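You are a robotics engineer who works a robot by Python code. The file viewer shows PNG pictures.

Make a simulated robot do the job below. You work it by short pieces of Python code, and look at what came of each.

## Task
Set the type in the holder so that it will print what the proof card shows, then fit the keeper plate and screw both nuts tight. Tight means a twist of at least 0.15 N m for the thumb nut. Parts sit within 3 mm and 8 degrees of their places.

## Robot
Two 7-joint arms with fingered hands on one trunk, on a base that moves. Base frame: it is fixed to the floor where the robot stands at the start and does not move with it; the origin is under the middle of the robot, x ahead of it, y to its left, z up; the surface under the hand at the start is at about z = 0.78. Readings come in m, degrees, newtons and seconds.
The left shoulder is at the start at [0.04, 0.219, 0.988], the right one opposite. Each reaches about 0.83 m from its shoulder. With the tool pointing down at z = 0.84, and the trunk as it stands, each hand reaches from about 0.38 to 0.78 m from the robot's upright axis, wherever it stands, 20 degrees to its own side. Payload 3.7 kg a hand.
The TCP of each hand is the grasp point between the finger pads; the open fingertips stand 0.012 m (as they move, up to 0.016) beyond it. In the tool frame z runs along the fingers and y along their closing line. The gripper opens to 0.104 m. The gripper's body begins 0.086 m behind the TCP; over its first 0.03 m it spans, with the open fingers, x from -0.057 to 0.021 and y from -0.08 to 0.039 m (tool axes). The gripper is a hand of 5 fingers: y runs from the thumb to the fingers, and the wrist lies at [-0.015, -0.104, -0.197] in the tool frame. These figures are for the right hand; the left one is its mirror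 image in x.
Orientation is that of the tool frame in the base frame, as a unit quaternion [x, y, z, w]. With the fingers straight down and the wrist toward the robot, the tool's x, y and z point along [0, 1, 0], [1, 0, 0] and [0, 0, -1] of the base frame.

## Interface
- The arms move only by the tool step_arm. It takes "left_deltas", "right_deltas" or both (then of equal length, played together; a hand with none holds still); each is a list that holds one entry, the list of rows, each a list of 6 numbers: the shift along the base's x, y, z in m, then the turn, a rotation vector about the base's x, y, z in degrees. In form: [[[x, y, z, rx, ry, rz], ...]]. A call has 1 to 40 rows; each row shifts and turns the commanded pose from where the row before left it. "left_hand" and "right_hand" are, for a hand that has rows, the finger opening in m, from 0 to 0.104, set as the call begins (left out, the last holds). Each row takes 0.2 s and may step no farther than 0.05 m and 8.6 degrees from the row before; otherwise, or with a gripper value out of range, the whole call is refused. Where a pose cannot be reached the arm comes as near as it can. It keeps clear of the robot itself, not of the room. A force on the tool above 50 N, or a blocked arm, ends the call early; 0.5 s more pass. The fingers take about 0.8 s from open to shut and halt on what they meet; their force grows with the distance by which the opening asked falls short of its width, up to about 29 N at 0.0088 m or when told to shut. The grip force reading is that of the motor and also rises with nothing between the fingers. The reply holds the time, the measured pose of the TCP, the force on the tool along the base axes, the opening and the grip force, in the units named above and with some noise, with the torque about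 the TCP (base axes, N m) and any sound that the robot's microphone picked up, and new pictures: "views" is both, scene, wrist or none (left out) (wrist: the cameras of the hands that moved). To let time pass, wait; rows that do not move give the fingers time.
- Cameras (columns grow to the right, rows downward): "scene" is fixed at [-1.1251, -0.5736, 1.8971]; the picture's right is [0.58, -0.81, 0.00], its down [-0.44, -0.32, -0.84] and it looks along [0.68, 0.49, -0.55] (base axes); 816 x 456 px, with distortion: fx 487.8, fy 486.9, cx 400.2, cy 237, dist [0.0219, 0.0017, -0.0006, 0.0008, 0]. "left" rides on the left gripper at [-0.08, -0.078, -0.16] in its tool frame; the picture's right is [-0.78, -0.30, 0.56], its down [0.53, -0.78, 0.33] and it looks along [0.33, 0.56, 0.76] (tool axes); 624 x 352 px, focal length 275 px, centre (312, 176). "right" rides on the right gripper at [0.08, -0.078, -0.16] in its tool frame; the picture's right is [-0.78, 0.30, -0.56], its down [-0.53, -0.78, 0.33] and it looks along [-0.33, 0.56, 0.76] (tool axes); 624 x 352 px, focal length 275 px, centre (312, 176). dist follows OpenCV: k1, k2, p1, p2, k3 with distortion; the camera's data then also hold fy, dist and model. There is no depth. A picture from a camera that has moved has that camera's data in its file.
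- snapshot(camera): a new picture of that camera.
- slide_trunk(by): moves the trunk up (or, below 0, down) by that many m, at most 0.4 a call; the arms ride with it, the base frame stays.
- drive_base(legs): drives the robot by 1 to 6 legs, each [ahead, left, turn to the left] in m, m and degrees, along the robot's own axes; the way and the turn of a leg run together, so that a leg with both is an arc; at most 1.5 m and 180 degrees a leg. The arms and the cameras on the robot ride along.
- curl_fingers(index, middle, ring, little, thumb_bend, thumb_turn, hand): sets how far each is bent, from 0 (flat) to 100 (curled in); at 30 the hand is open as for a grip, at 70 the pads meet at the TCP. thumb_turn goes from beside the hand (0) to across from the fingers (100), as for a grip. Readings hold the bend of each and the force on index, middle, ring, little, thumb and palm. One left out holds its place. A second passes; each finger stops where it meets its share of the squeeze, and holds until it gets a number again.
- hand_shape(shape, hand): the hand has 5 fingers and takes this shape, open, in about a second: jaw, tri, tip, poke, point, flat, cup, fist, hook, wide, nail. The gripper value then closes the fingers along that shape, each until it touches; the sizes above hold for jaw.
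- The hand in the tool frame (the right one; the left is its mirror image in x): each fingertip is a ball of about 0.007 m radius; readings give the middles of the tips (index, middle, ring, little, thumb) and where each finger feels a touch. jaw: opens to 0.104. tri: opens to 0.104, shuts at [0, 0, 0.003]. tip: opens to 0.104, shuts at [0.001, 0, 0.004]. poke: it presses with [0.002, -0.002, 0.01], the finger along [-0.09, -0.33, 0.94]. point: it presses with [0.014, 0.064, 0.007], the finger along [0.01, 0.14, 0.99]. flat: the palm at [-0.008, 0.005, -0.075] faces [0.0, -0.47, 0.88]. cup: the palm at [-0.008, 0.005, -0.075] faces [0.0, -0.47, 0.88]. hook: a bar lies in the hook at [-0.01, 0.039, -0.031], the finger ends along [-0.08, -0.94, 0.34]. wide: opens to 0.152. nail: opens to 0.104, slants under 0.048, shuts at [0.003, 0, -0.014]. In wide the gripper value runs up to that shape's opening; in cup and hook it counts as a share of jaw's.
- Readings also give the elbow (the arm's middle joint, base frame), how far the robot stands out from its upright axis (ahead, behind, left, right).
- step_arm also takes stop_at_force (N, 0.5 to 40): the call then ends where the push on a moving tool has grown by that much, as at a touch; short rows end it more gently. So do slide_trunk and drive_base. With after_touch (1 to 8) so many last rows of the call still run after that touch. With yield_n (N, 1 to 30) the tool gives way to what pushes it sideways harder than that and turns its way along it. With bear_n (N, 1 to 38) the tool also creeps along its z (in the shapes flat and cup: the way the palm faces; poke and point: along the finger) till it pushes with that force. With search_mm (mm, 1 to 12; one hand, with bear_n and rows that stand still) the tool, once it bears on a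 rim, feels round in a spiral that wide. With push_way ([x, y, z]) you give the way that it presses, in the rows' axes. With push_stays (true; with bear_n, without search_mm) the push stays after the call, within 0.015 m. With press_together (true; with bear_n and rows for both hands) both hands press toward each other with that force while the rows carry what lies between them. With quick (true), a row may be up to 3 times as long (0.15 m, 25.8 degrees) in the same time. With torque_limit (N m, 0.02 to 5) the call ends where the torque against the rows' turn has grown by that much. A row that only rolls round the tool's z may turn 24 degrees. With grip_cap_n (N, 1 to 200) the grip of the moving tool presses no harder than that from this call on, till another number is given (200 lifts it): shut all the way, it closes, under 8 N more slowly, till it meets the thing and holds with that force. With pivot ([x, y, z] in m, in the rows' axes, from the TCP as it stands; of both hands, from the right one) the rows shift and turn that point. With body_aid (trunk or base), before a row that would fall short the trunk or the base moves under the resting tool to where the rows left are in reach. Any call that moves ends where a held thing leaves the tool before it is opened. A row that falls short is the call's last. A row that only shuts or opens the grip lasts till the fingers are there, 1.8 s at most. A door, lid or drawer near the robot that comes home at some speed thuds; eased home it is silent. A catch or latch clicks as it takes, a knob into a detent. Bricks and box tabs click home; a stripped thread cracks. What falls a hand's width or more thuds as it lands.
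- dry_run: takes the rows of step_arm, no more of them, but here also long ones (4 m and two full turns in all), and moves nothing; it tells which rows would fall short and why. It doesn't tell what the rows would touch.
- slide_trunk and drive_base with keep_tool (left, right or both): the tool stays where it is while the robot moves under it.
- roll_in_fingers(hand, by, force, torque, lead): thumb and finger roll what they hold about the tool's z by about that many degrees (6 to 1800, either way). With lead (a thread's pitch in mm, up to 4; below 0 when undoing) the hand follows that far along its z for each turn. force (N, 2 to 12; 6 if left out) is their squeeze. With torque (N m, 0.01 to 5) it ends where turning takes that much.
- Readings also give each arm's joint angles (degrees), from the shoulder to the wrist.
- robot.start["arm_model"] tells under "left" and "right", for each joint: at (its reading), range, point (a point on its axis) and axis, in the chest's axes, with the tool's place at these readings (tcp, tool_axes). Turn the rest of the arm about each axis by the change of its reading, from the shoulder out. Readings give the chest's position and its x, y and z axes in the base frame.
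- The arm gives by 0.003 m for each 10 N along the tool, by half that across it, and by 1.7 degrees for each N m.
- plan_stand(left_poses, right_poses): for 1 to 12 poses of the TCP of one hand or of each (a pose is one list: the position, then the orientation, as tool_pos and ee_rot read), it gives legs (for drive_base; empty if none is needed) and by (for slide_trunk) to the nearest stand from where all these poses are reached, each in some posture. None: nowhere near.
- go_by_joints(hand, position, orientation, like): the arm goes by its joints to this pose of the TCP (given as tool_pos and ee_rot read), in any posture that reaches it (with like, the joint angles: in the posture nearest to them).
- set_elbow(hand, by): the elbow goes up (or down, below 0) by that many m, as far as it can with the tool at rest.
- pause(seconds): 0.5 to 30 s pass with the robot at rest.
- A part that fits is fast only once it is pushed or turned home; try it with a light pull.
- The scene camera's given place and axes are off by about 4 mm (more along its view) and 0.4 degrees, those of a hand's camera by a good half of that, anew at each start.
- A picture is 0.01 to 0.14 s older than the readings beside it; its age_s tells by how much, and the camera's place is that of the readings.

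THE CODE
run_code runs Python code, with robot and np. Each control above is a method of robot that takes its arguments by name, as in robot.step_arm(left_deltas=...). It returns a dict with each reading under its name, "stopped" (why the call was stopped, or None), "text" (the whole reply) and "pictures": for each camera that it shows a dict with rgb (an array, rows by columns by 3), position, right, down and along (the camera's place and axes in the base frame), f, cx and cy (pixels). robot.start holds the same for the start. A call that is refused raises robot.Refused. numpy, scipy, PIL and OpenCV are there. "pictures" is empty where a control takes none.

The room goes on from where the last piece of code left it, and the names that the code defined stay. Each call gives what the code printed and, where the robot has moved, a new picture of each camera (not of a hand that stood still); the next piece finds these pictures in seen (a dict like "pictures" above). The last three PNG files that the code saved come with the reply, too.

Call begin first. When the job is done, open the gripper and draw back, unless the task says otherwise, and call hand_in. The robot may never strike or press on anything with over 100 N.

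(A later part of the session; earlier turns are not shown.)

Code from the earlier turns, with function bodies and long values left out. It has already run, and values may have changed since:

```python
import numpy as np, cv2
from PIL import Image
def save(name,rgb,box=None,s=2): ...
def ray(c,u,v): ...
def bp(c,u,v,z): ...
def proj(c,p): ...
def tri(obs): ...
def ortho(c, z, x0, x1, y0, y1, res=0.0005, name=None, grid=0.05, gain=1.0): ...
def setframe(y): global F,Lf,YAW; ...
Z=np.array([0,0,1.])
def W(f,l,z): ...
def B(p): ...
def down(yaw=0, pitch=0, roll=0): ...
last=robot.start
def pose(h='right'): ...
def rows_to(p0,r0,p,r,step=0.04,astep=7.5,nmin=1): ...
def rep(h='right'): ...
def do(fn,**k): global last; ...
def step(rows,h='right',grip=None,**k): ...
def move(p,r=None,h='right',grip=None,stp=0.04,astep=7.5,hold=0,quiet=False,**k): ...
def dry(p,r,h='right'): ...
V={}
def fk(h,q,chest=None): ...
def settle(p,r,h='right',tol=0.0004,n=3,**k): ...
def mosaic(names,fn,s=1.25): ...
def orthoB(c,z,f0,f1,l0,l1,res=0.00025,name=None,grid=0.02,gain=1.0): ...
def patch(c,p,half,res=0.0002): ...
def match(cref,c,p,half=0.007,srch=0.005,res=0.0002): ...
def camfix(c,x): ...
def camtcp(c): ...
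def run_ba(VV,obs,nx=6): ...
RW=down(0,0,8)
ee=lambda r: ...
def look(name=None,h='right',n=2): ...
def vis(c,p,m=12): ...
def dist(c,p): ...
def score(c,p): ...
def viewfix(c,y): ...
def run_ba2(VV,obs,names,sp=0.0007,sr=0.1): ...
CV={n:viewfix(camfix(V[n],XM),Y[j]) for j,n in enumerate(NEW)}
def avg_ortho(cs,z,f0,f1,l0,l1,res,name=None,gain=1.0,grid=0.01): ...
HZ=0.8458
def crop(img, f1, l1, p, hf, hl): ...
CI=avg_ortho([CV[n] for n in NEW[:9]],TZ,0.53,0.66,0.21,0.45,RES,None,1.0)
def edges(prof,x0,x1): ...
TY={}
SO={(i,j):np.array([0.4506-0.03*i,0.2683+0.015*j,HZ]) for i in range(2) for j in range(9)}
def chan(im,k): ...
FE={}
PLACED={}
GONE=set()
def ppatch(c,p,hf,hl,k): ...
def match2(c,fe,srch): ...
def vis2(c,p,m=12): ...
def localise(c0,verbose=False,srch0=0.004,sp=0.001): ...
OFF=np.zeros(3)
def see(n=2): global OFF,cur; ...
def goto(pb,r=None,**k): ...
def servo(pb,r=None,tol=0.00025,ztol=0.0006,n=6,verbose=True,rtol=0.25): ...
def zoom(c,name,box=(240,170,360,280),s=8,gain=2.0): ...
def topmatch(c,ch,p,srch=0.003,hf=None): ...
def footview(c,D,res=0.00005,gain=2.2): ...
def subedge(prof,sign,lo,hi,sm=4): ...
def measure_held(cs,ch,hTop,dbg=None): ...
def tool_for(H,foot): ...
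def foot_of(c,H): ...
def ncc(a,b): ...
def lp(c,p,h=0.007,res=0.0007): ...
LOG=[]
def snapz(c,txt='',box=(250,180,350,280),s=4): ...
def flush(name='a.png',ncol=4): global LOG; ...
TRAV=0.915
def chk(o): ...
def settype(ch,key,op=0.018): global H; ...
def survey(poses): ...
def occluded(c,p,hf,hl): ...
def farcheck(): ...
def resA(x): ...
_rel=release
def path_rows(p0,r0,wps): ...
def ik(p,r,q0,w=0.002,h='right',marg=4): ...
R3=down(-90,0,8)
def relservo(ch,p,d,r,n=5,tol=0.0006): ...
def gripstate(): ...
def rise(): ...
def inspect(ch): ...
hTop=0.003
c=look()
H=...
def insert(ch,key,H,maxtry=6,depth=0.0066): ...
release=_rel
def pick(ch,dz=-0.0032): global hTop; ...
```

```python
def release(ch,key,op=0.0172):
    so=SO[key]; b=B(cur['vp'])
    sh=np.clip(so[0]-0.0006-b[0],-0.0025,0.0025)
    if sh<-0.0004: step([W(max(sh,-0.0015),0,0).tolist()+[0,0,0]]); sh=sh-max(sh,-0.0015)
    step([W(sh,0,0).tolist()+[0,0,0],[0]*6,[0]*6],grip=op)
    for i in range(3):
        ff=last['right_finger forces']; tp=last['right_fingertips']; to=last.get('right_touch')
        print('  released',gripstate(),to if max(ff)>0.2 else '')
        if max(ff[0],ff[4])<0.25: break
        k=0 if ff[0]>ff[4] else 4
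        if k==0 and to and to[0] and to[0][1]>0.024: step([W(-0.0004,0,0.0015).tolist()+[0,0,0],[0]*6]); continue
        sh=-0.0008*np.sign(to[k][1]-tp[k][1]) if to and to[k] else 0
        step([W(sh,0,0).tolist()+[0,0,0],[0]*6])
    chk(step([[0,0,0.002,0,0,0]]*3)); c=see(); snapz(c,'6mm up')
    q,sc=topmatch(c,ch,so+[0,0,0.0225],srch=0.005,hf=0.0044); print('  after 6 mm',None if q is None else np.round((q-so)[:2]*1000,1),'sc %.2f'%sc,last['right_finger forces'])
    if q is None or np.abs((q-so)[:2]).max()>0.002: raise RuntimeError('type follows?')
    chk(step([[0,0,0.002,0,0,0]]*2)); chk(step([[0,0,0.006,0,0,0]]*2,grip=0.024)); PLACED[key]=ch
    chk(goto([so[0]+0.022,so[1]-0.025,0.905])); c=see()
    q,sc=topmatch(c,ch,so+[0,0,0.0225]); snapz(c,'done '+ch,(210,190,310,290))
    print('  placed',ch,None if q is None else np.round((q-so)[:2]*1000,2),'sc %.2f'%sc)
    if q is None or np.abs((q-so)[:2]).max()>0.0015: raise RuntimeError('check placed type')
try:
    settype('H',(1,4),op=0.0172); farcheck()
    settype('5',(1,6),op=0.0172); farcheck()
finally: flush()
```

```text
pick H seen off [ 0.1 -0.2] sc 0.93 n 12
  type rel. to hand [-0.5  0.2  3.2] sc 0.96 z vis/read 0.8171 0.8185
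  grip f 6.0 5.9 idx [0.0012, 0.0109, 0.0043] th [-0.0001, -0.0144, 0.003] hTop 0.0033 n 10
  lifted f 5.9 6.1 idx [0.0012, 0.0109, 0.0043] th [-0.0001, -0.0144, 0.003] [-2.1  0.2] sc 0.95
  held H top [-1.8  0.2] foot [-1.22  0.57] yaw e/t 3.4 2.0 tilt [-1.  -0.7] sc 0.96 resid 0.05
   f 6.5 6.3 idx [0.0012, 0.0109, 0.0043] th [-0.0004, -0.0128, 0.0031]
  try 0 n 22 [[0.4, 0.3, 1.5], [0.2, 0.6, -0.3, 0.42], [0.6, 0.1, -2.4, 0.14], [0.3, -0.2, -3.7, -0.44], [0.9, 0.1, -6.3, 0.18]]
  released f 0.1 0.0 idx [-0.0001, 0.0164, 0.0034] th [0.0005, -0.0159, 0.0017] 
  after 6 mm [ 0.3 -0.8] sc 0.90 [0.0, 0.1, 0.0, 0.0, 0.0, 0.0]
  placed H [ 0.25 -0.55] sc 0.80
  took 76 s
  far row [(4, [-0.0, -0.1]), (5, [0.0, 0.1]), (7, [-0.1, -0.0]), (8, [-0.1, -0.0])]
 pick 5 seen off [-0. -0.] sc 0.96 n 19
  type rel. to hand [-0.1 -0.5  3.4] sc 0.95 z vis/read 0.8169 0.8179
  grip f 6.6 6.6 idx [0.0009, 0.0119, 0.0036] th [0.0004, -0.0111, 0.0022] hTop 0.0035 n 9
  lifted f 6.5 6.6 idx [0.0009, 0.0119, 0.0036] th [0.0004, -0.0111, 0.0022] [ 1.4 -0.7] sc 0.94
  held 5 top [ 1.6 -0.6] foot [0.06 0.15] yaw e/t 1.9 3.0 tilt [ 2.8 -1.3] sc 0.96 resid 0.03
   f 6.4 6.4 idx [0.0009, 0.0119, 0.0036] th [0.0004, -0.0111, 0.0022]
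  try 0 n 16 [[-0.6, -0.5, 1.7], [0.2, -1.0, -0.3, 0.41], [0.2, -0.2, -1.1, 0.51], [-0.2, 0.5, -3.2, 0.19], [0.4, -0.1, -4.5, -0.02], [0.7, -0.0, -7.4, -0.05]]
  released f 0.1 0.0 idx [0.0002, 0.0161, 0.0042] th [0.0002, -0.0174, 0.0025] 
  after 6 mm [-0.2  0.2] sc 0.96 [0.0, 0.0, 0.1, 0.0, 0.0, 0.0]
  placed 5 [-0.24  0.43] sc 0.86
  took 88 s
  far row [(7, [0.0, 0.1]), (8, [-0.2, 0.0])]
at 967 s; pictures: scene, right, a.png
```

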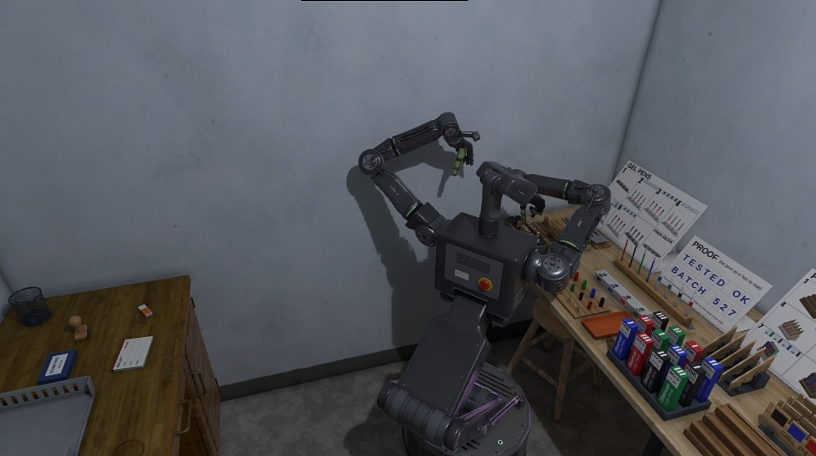

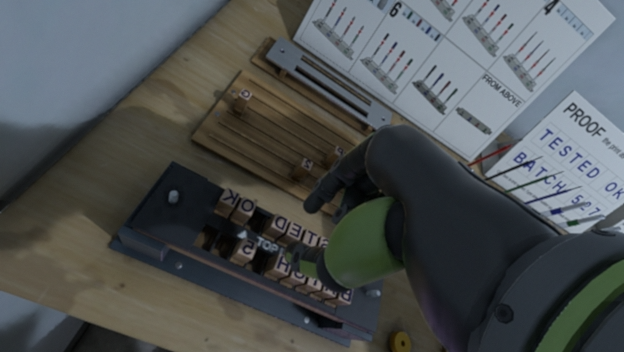

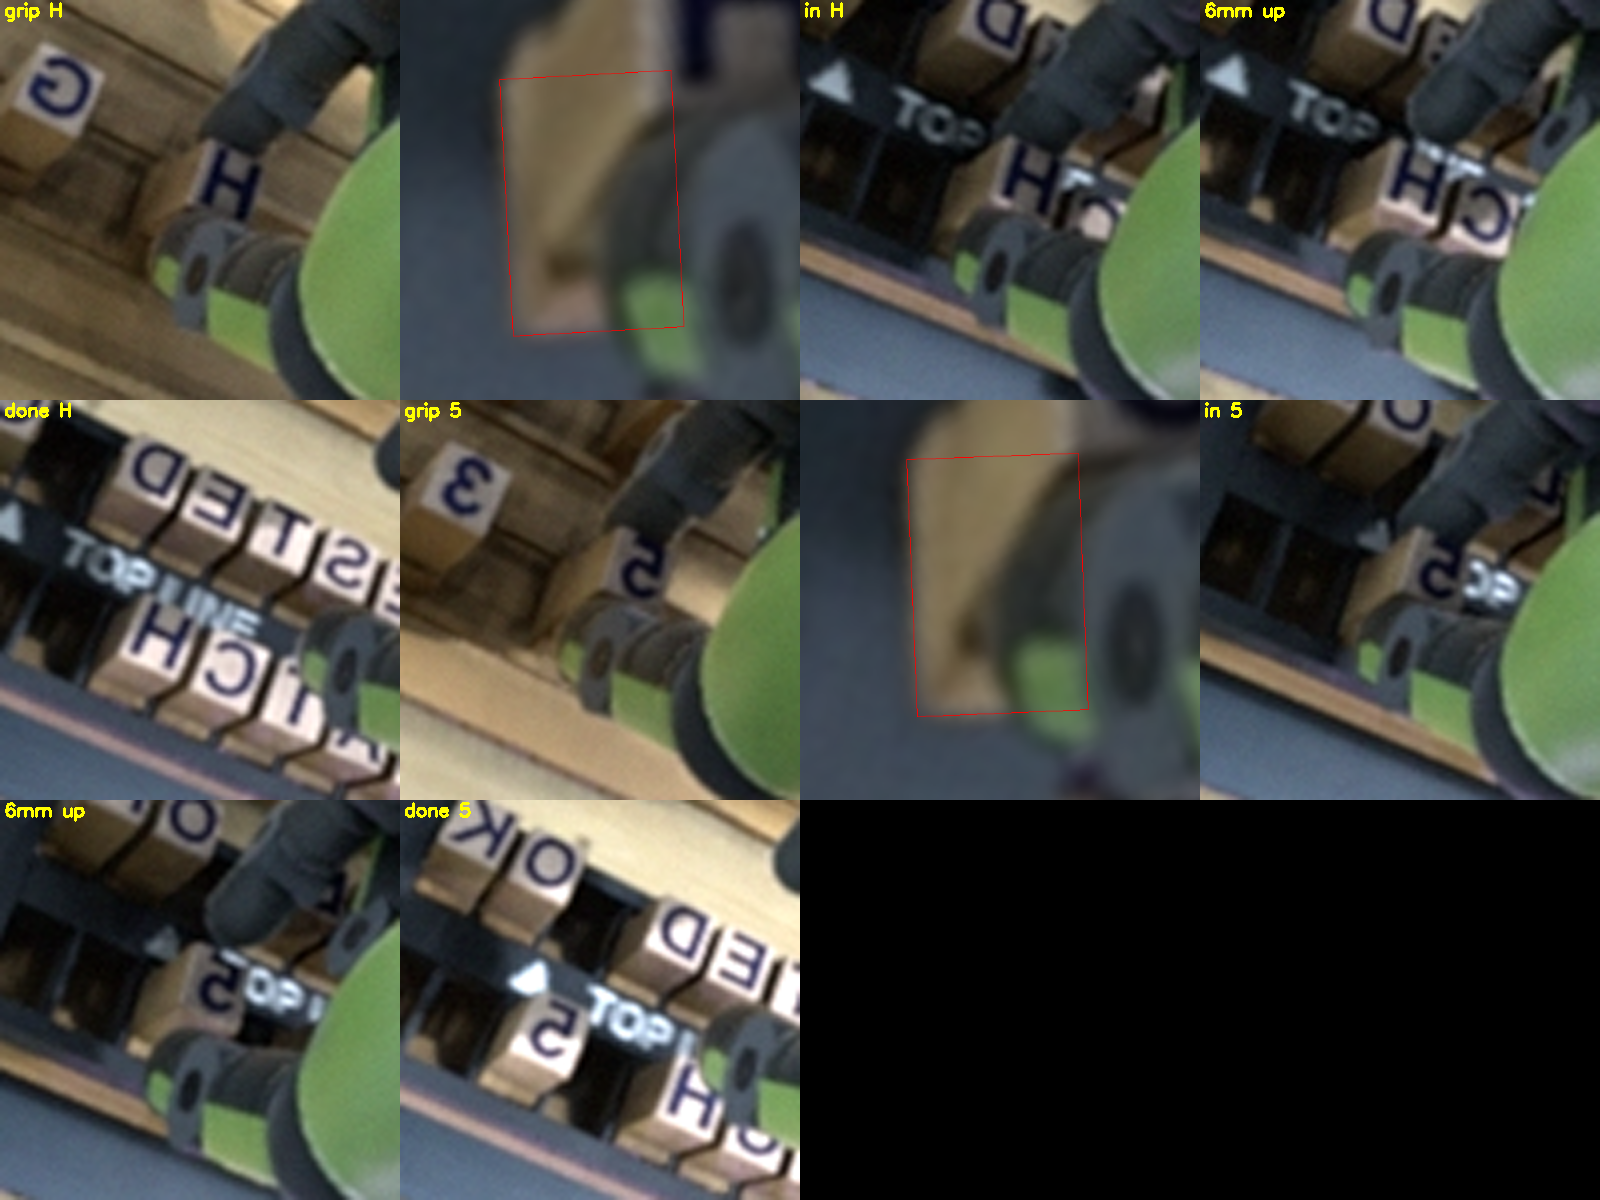

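```python
try:
    settype('2',(1,7),op=0.0172)
    settype('7',(1,8),op=0.0172)
finally: flush()
```

```text
pick 2 seen off [ 0.2 -0. ] sc 0.76 n 17
  type rel. to hand [-0.4  0.5  3. ] sc 0.94 z vis/read 0.8173 0.8178
  grip f 6.6 6.5 idx [0.0029, 0.0109, 0.0053] th [-0.0009, -0.0119, 0.0033] hTop 0.0030 n 15
  lifted f 6.5 6.5 idx [0.0029, 0.0109, 0.0053] th [0.0003, -0.0118, 0.0027] [0.3 1. ] sc 0.92
  held 2 top [-0.2  0.6] foot [-0.98  1.54] yaw e/t 3.0 3.0 tilt [ 1.4 -1.7] sc 0.94 resid 0.03
   f 7.2 7.2 idx [0.0011, 0.01, 0.0045] th [-0.0002, -0.0119, 0.0031]
  try 0 n 14 [[0.5, 0.6, 1.3], [-0.5, -0.1, -0.5, -0.12], [-0.9, 0.3, -2.3, 0.14], [-0.4, -0.1, -5.3, 0.36], [0.5, -0.7, -7.3, -0.24]]
  released f 0.0 0.0 idx [0.0002, 0.0163, 0.0052] th [0.0014, -0.0165, 0.0032] 
  after 6 mm [-0.1 -0.6] sc 0.91 [0.1, 0.0, 0.0, 0.0, 0.1, 0.0]
  placed 2 [-0.2 -0.1] sc 0.79
  took 90 s
 pick 7 seen off [0.  0.2] sc 0.84 n 11
  type rel. to hand [0.1 0.7 2.6] sc 0.90 z vis/read 0.8177 0.8180
  grip f 6.4 6.3 idx [0.0016, 0.01, 0.0039] th [-0.0003, -0.0135, 0.0033] hTop 0.0026 n 5
  lifted f 6.5 6.4 idx [0.0016, 0.01, 0.0039] th [-0.0003, -0.0135, 0.0033] [-1.   0.7] sc 0.86
  held 7 top [-0.8  0.8] foot [-0.86  0.87] yaw e/t 2.4 -2.0 tilt [ 0.1 -0.1] sc 0.90 resid 0.04
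   f 6.2 6.3 idx [0.0016, 0.01, 0.0039] th [-0.0003, -0.0135, 0.0033]
  try 0 n 12 [[0.4, 0.2, 1.4], [1.3, 0.7, -1.4, 0.17], [-0.4, 0.2, -2.8, 0.52], [-0.6, 0.5, -3.7, -0.06], [-0.5, -0.2, -7.3, 0.4]]
  released f 0.0 0.0 idx [0.0001, 0.0159, 0.0034] th [-0.0003, -0.0168, 0.003] 
  after 6 mm [-0.2 -0. ] sc 0.89 [0.0, 0.1, 0.0, 0.2, 0.1, 0.1]
  placed 7 [-0.43  0.26] sc 0.85
  took 92 s
at 1054 s; pictures: scene, right, a.png
```

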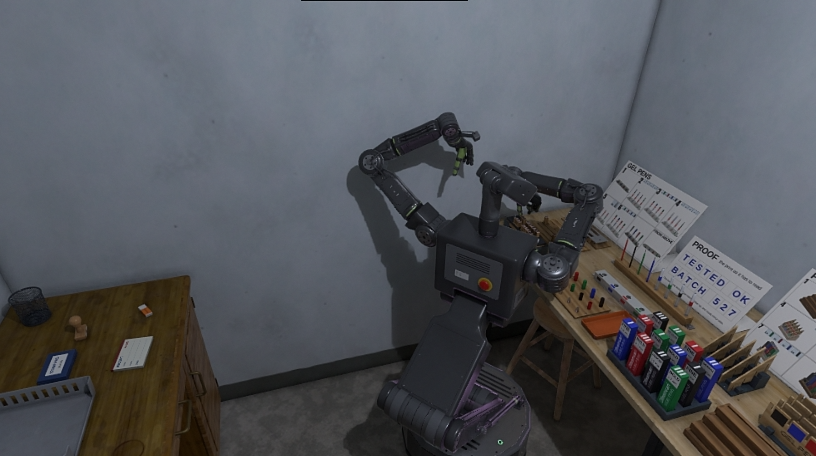

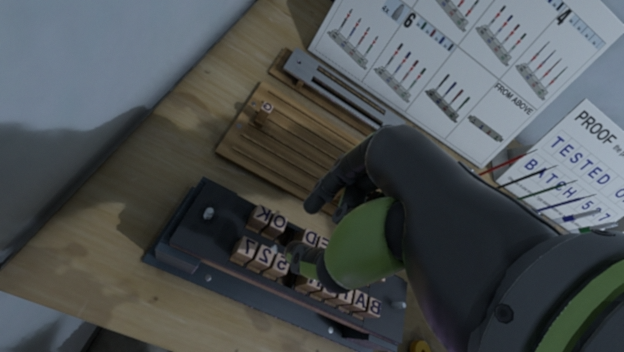

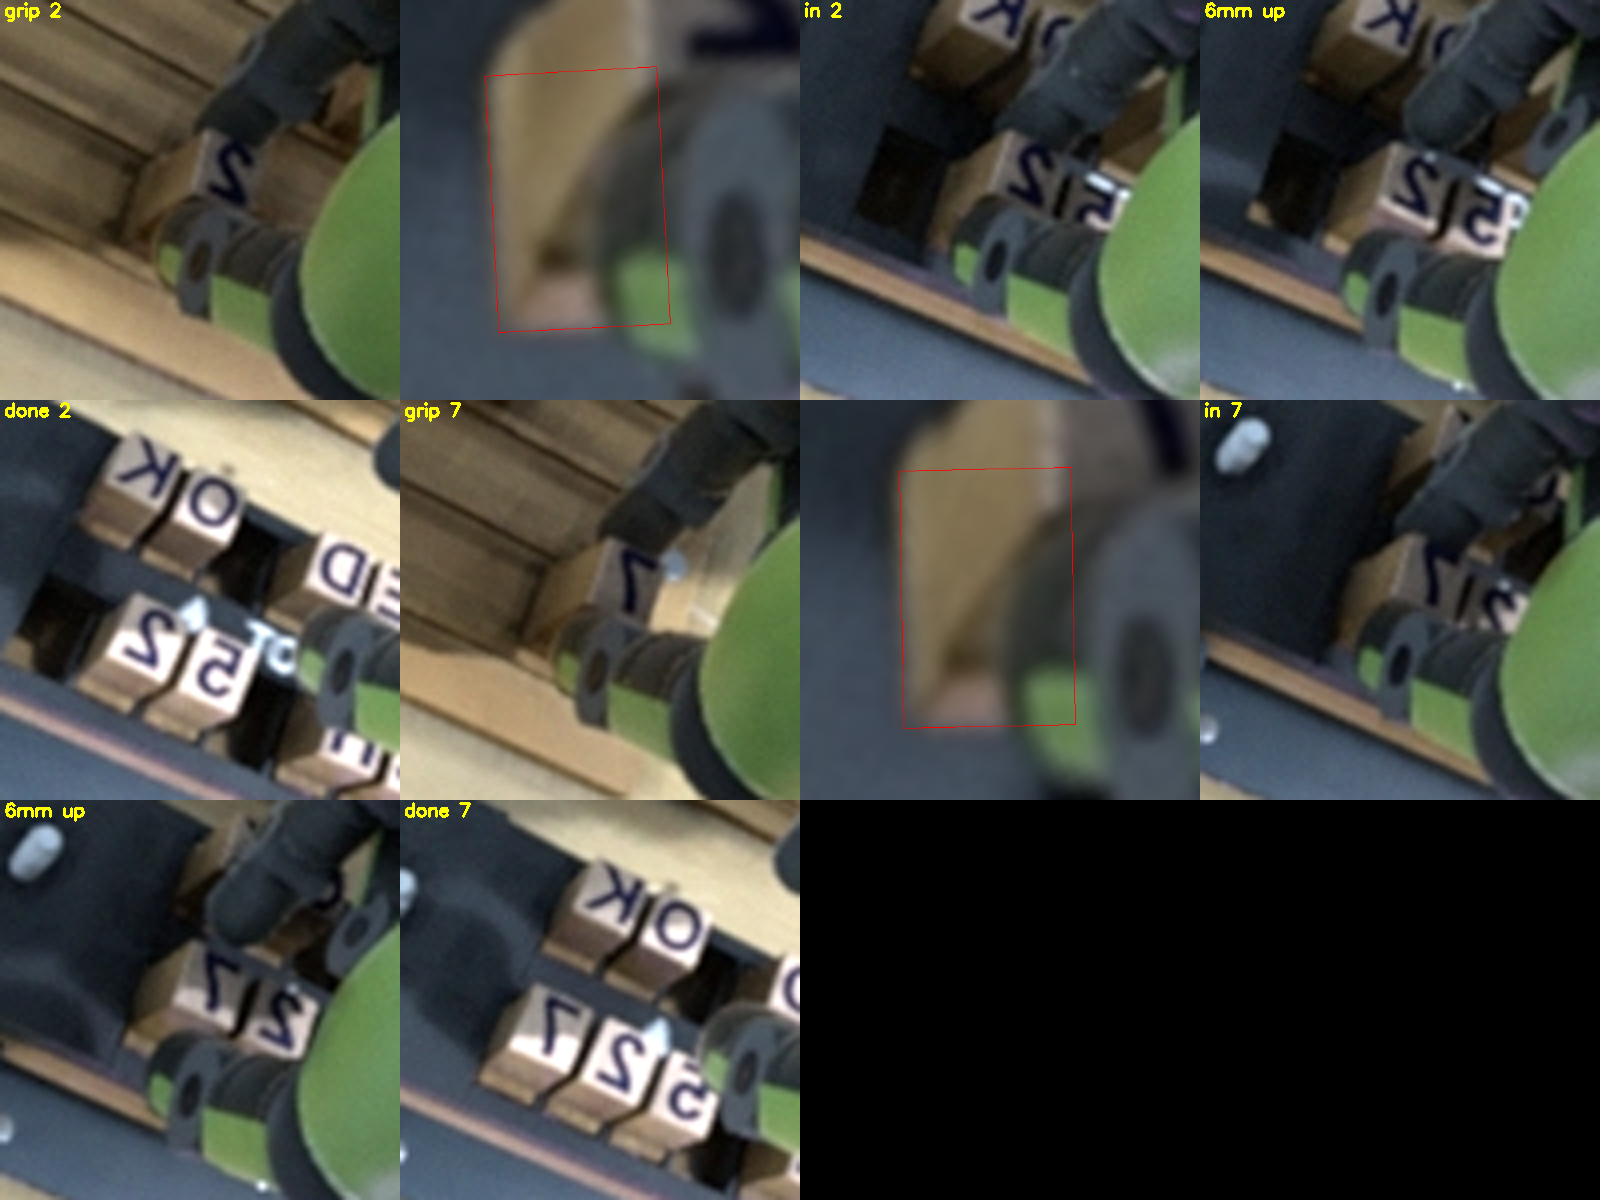

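```python
tops2,csH=survey([([0.47,0.24,0.925],RW),([0.48,0.33,0.915],down(0,0,-5)),([0.42,0.225,0.915],RW),([0.50,0.27,0.925],RW),([0.49,0.17,0.92],down(0,0,-5))])
im=avg_ortho(csH,HZ+0.0225,0.395,0.475,0.21,0.45,0.00016,None,1.8)
Image.fromarray(np.vstack([im,im[:,::-1]])).save('a.png')
csK=[]
for pb,r in [([0.64,0.25,0.90],RW),([0.72,0.23,0.87],down(0,0,0)),([0.71,0.31,0.87],RW),([0.70,0.17,0.87],RW)]:
    p0,r0=pose(); o=robot.dry_run(right_deltas=[rows_to(p0,r0,W(*pb),r)])
    if 'every row' in o['text']: chk(goto(pb,r)); csK.append(see()); print(pb,csK[-1]['n'])
    else: print(o['text'][:200])
Image.fromarray(np.vstack([orthoB(c,0.80,0.675,0.775,0.19,0.47,0.0003,gain=1.8,grid=0.02) for c in csK])).save('b.png')
```

```text
(0, 0) u 4 [ 0.6 -0.4 22.1] 0.2
(0, 1) e 4 [-0.9  0.1 22.6] 0.1
(0, 2) S 4 [-0.4  0.2 22.4] 0.1
(0, 3) t 4 [-0.4 -0.4 22.8] 0.2
(0, 4) E 4 [-1.   0.2 22.7] 0.1
(0, 5) D 4 [-0.8 -0.2 22.7] 0.1
(0, 7) O 4 [-0.7  0.1 22.7] 0.1
(0, 8) K 4 [-0.7 -0.2 22.8] 0.1
(1, 0) B 3 [-0.4 -0.5 23. ] 0.1
(1, 1) A 4 [ 0.1 -0.4 22. ] 0.4
(1, 2) T 4 [ 0.4 -0.7 22.7] 0.1
(1, 3) C 4 [-0.5 -0.4 22.6] 0.1
(1, 4) H 4 [-0.1 -0.5 22.7] 0.1
(1, 6) 5 4 [-0.3  0.5 22.7] 0.1
(1, 7) 2 4 [-0.1 -0.1 22.7] 0.1
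(1, 8) 7 4 [-0.3  0.2 22.6] 0.2
[0.64, 0.25, 0.9] 14
[0.72, 0.23, 0.87] 4
[0.71, 0.31, 0.87] 8
[0.7, 0.17, 0.87] 4
at 1070 s; pictures: scene, right, a.png, b.png
```

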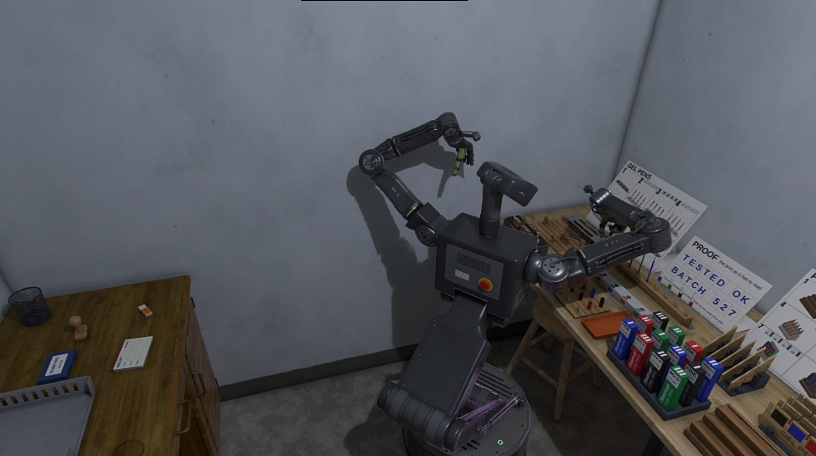

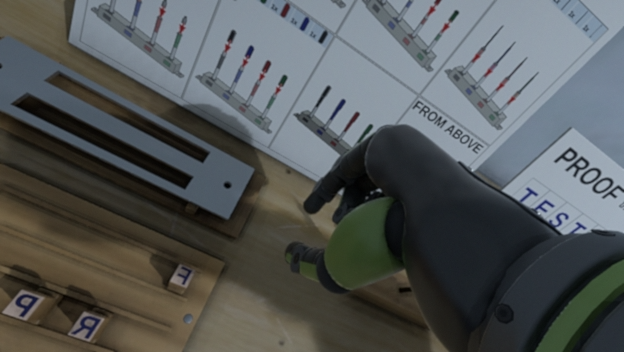

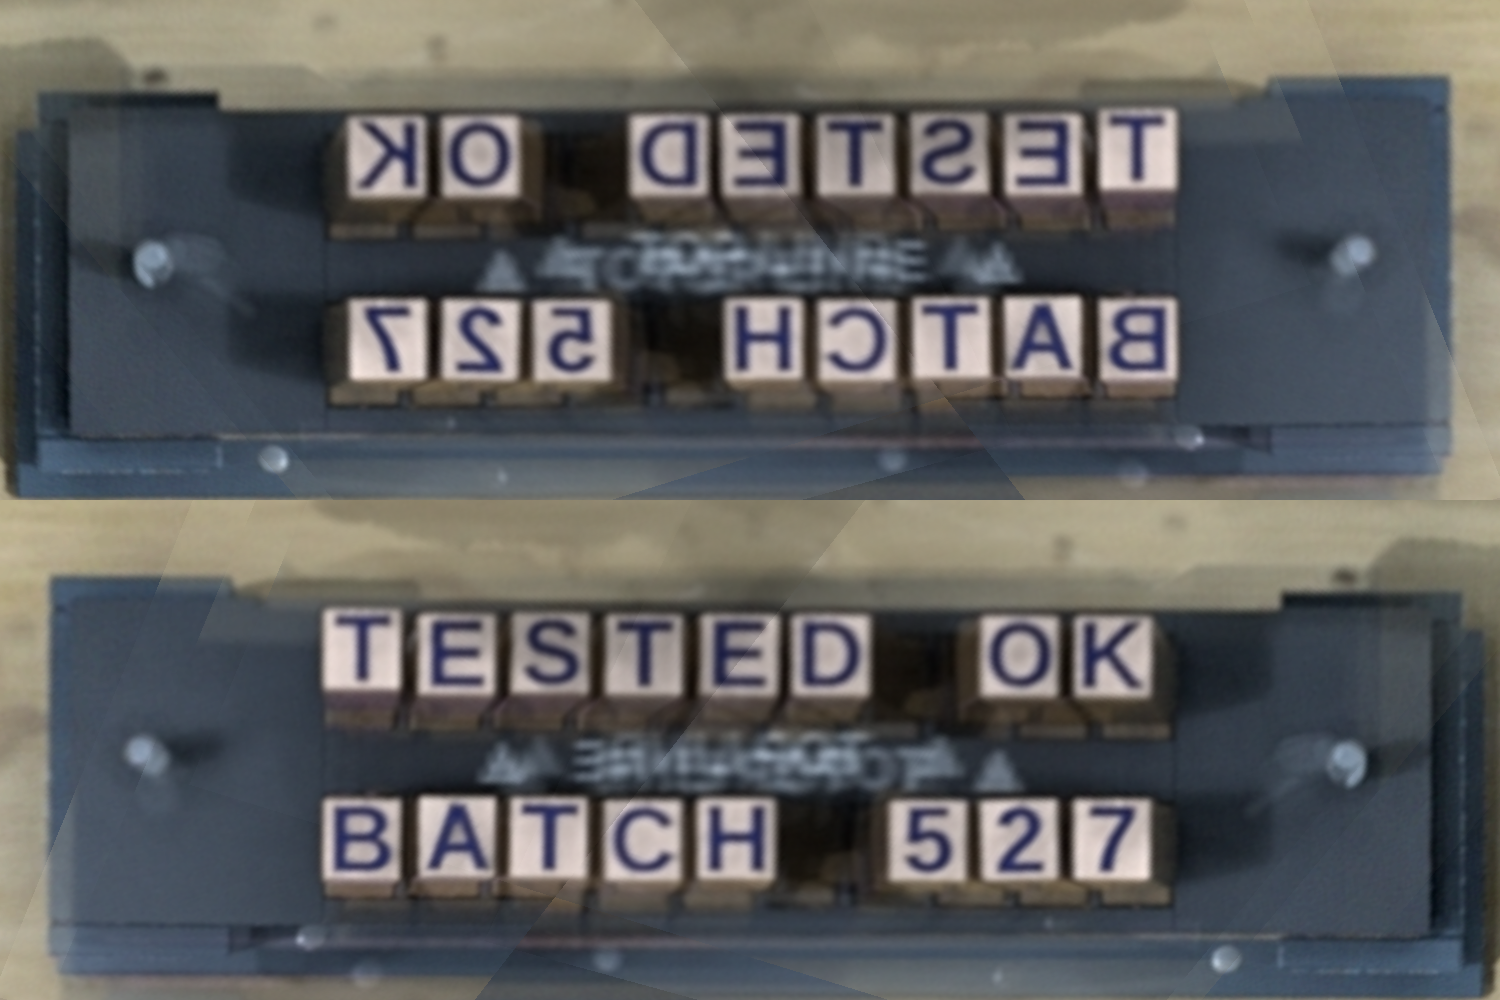

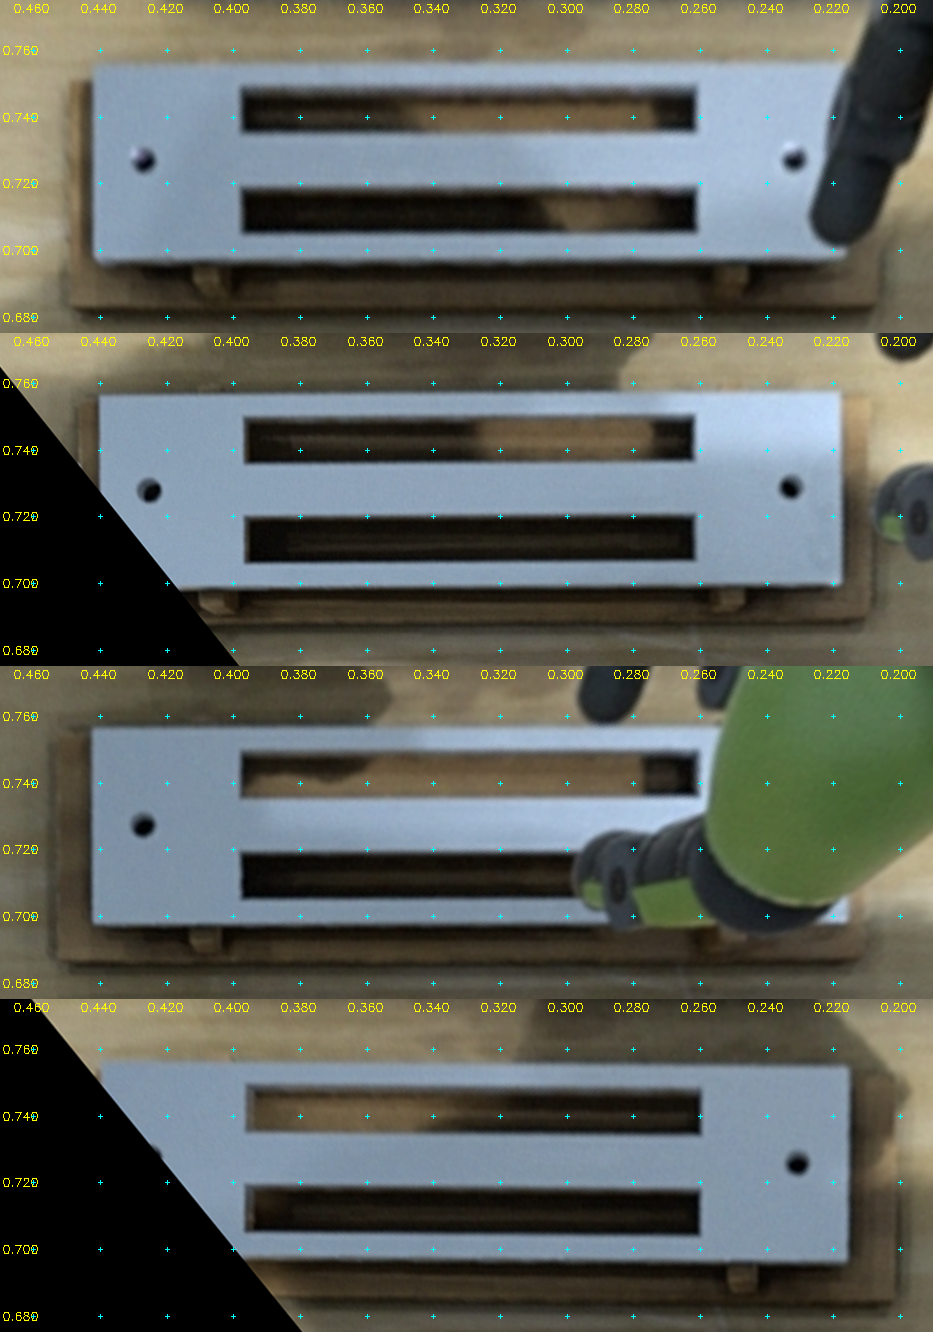

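```python
for k,p in tops2.items():
    FE['p%d%d'%k]=dict(p=p,T=chan(crop(CI,0.66,0.45,TY[PLACED[k]],0.0058,0.0054),'g'),k='g',hf=0.0058,hl=0.0054,s=0.25)
GONE.discard('p00')
def top_edges(cs,z=HZ+0.0222):
    out={}
    for k in PLACED:
        r=[]
        for c in cs:
            p=SO[k]+[0,0,z-HZ]
            if not vis2(c,p,14): continue
            G=orthoB(c,z,p[0]-0.01,p[0]+0.01,p[1]-0.01,p[1]+0.01,0.0001,grid=0)[...,2].astype(np.float32)
            prof=np.percentile(G[:,45:155],85,axis=1)
            a,_=subedge(prof,1,20,52);b,_=subedge(prof,-1,148,182)
            r.append(((100-a)*0.1,(100-b)*0.1))
        out[k]=np.median(r,0); print(k,PLACED[k],np.round(out[k],2),'mid %.2f'%out[k].mean(),np.round(np.array(r)[:,1],1))
    return out
te=top_edges(csH)
# keeper geometry
def keeper_geo(c,z,p0):
    res=0.0001; f1=p0[0]+0.04;l1=p0[1]+0.125
    im=orthoB(c,z,p0[0]-0.04,f1,p0[1]-0.125,l1,res,grid=0).astype(np.float32); G=im[...,2]-0.6*im[...,0]
    o={}
    for nm,l in (('L',0.055),('R',-0.055)):
        cc=int((0.125-l)/res); prof=G[:,cc-40:cc+40].mean(1)
        o[nm]=[f1-subedge(prof,sg,int((0.04-f)/res)-28,int((0.04-f)/res)+28)[0]*res for f,sg in ((0.029,1),(0.022,-1),(0.008,1),(-0.008,-1),(-0.022,1),(-0.029,-1))]
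    r=int((0.04+0.015)/res); prof=G[r-30:r+30].mean(0)
    o['l']=[l1-subedge(prof,sg,int((0.125-l)/res)-35,int((0.125-l)/res)+35)[0]*res for l,sg in ((0.112,1),(0.068,-1),(-0.068,1),(-0.112,-1))]
    return o
for c in csK:
    o=keeper_geo(c,0.801,[0.7275,0.3287]); print(np.round(B(c['position']),3)); print({k:np.round(np.array(v)*1000,1).tolist() for k,v in o.items()})
```

```text
(0, 0) u [ 5.74 -5.82] mid -0.04 [-6.  -6.2 -5.6 -5.7]
(0, 1) e [ 6.41 -6.74] mid -0.17 [-6.9 -7.  -6.6 -6.6]
(0, 2) S [ 6.48 -6.42] mid 0.03 [-6.6 -6.6 -6.3 -6.2]
(0, 3) t [ 6.41 -6.63] mid -0.11 [-6.7 -6.9 -6.6 -6.4]
(0, 4) E [ 6.17 -6.84] mid -0.33 [-6.8 -6.9 -7.1 -6.8]
(0, 5) D [ 6.04 -6.85] mid -0.41 [-6.9 -6.8 -7.  -6.7]
(0, 7) O [ 5.93 -6.94] mid -0.51 [-7.  -6.9 -7.2 -6.8]
(0, 8) K [ 5.79 -7.08] mid -0.64 [-7.2 -7.  -7.3 -6.9]
(1, 0) B [ 6.68 -6.36] mid 0.16 [-6.4 -6.6 -6.3]
(1, 1) A [ 7.04 -6.01] mid 0.52 [-6.  -6.3 -5.9]
(1, 2) T [ 7.08 -5.96] mid 0.56 [-5.9 -6.2 -5.9 -6. ]
(1, 3) C [ 6.49 -6.34] mid 0.08 [-6.4 -6.3 -6.6 -6.3]
(1, 4) H [ 6.62 -6.19] mid 0.21 [-6.2 -6.1 -6.5 -6.2]
(1, 6) 5 [ 6.39 -6.42] mid -0.01 [-6.4 -6.4 -6.6 -6.4]
(1, 7) 2 [ 6.64 -6.39] mid 0.13 [-6.3 -6.4 -6.6 -6.4]
(1, 8) 7 [ 6.67 -6.29] mid 0.19 [-6.3 -6.2 -6.3 -6.3]
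[0.56  0.307 1.071]
{'L': [755.4, 748.4, 734.9, 718.1, 704.7, 696.5], 'R': [755.6, 748.4, 734.9, 718.4, 704.9, 696.7], 'l': [441.8, 397.4, 261.5, 213.3]}
code31:6: RuntimeWarning: invalid value encountered in scalar divide
  return (w*np.arange(a,b)).sum()/w.sum(),g[k]
[0.64  0.311 1.029]
{'L': [756.5, 749.4, 735.7, 719.7, 706.0, 698.5], 'R': [756.9, 750.0, 736.3, 720.2, 706.5, 699.1], 'l': [nan, 396.4, 261.9, 217.8]}
[0.628 0.371 1.045]
{'L': [756.4, 749.1, 735.0, 718.8, 705.0, 697.2], 'R': [756.4, 749.2, 735.6, 722.9, nan, 696.4], 'l': [442.3, 397.6, 264.1, 219.1]}
[0.612 0.228 1.043]
{'L': [755.6, 748.7, 734.7, 718.7, 704.9, 697.3], 'R': [754.9, 747.7, 734.0, 717.6, 704.0, 696.2], 'l': [nan, 396.0, 260.1, 215.6]}
at 1070 s; pictures: none, as the robot has not moved
```

```python
def planeimg(c,f0,lean,yaw=0,res=0.001):
    s_,l_=np.meshgrid(np.arange(0.01,0.09,res),np.arange(0.26,0.42,res),indexing='ij')
    Pp=(f0+s_*np.sin(np.radians(lean))+(l_-0.33)*np.tan(np.radians(yaw)))[...,None]*F+l_[...,None]*Lf+(0.78+s_*np.cos(np.radians(lean)))[...,None]*Z
    uv=proj(c,Pp).astype(np.float32); return cv2.GaussianBlur(cv2.remap(c['rgb'],uv[...,0],uv[...,1],cv2.INTER_LINEAR).mean(2),(0,0),0.8)
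best=[]
for f0 in np.arange(0.765,0.815,0.002):
    for lean in np.arange(5,50,2):
        a=planeimg(csK[0],f0,lean);b=planeimg(csK[3],f0,lean);d=planeimg(CV['n2'],f0,lean)
        best.append((ncc(a[:55],b[:55])+ncc(a,d),f0,lean))
print(sorted(best)[-4:])
# keeper height
for z in np.arange(0.797,0.806,0.001):
    ims=[chan(orthoB(c,z,0.69,0.765,0.30,0.41,0.0004,grid=0),'b') for c in (csK[0],csK[1],csK[3],CV['n2'],CV['n0'])]
    print(round(z,3),round(np.mean([ncc(ims[i],ims[j]) for i in range(5) for j in range(i)]),4))
save('a.png',np.clip(V['c']['rgb']*1.6,0,255).astype(np.uint8),(130,0,330,130),7)
```

```text
[(1.1457946408036515, np.float64(0.771), np.int64(49)), (1.1561646774696221, np.float64(0.769), np.int64(49)), (1.1588109032801563, np.float64(0.765), np.int64(49)), (1.160152315963212, np.float64(0.767), np.int64(49))]
0.797 0.9436
0.798 0.9497
0.799 0.9478
0.8 0.9376
0.801 0.9194
0.802 0.8938
0.803 0.8617
0.804 0.8239
0.805 0.7813
0.806 0.7333
at 1070 s; pictures: a.png
```

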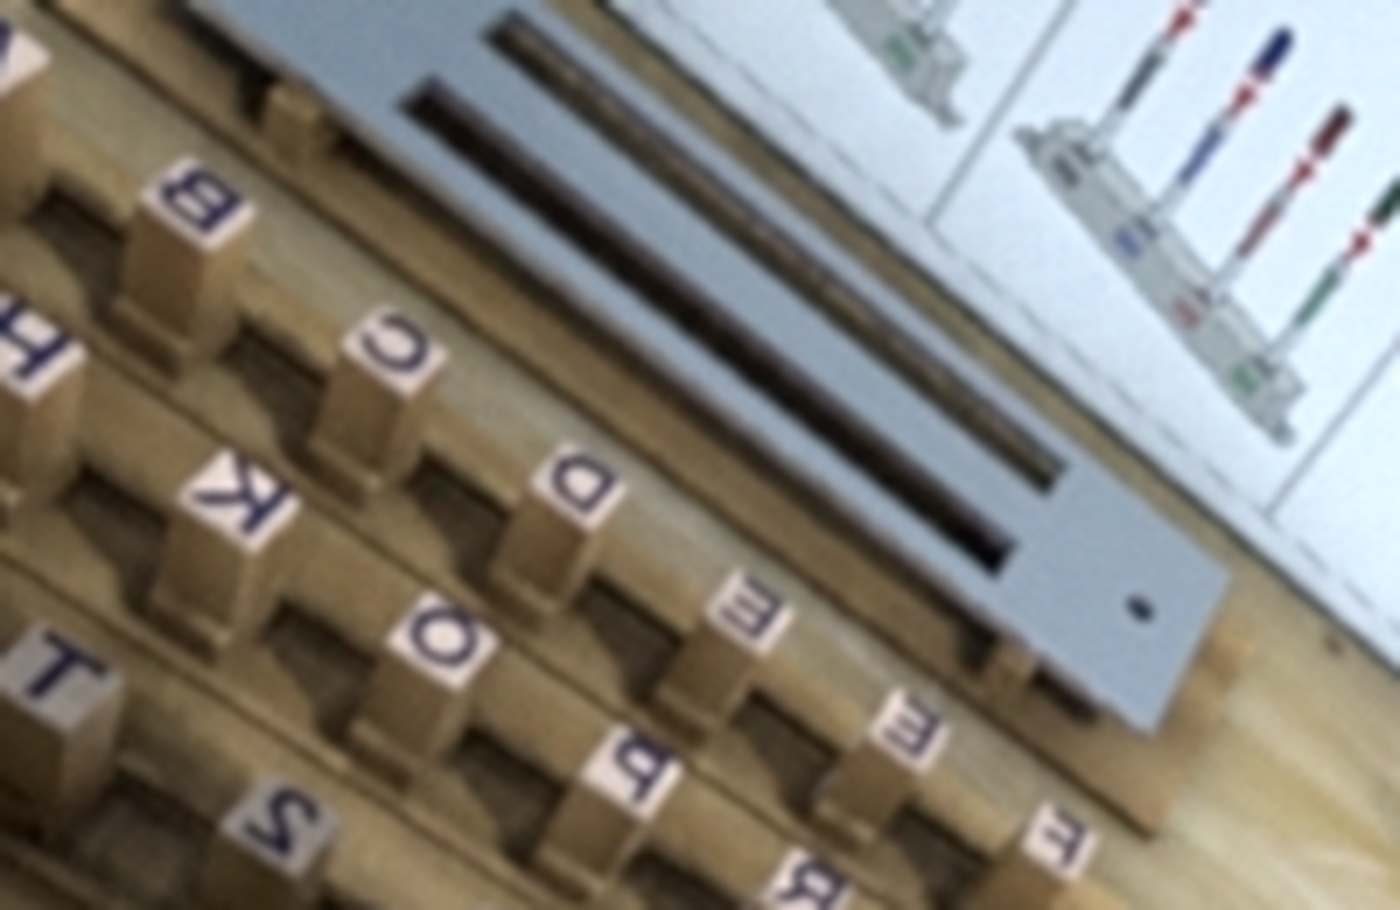

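```python
p,r=tri([(V['d'],1348/2.5,120/2.5),(V['c'],1322/2.5,25/2.5),(V['e'],738/1.25,122/1.25),(V['f'],(1490-780)/1.25,62/1.25)]); print('top right',B(p),r)
p,r=tri([(V['d'],386/2.5,57/2.5),(V['e'],275/1.25,90/1.25),(V['f'],(1101-780)/1.25,38/1.25),(V['g'],865/2.5,322/2.5)]); print('bottom left',B(p),r)
print(B(bp(csK[3],68,41,0.781)),B(bp(csK[3],300,171,0.781)))
# the keeper's near side face, seen obliquely
Image.fromarray(np.vstack([orthoB(c,0.7995,0.68,0.72,0.21,0.30,0.00006,grid=0.005,gain=2) for c in (csK[0],csK[3])])).save('a.png')
```

```text
top right [0.94106954 0.00732833 1.04234058] [array([-0.5,  0.3]), array([ 0.2, -1.1]), array([ 0.6, -1.2]), array([-0.2,  1.7])]
bottom left [0.79069461 0.42469337 0.78616538] [array([ 0.6, -0.2]), array([-1.3,  0.4]), array([-0.4, -0.6]), array([0.7, 0.7])]
[0.79360619 0.42494579 0.781     ] [0.79205511 0.16632234 0.781     ]
at 1070 s; pictures: a.png
```

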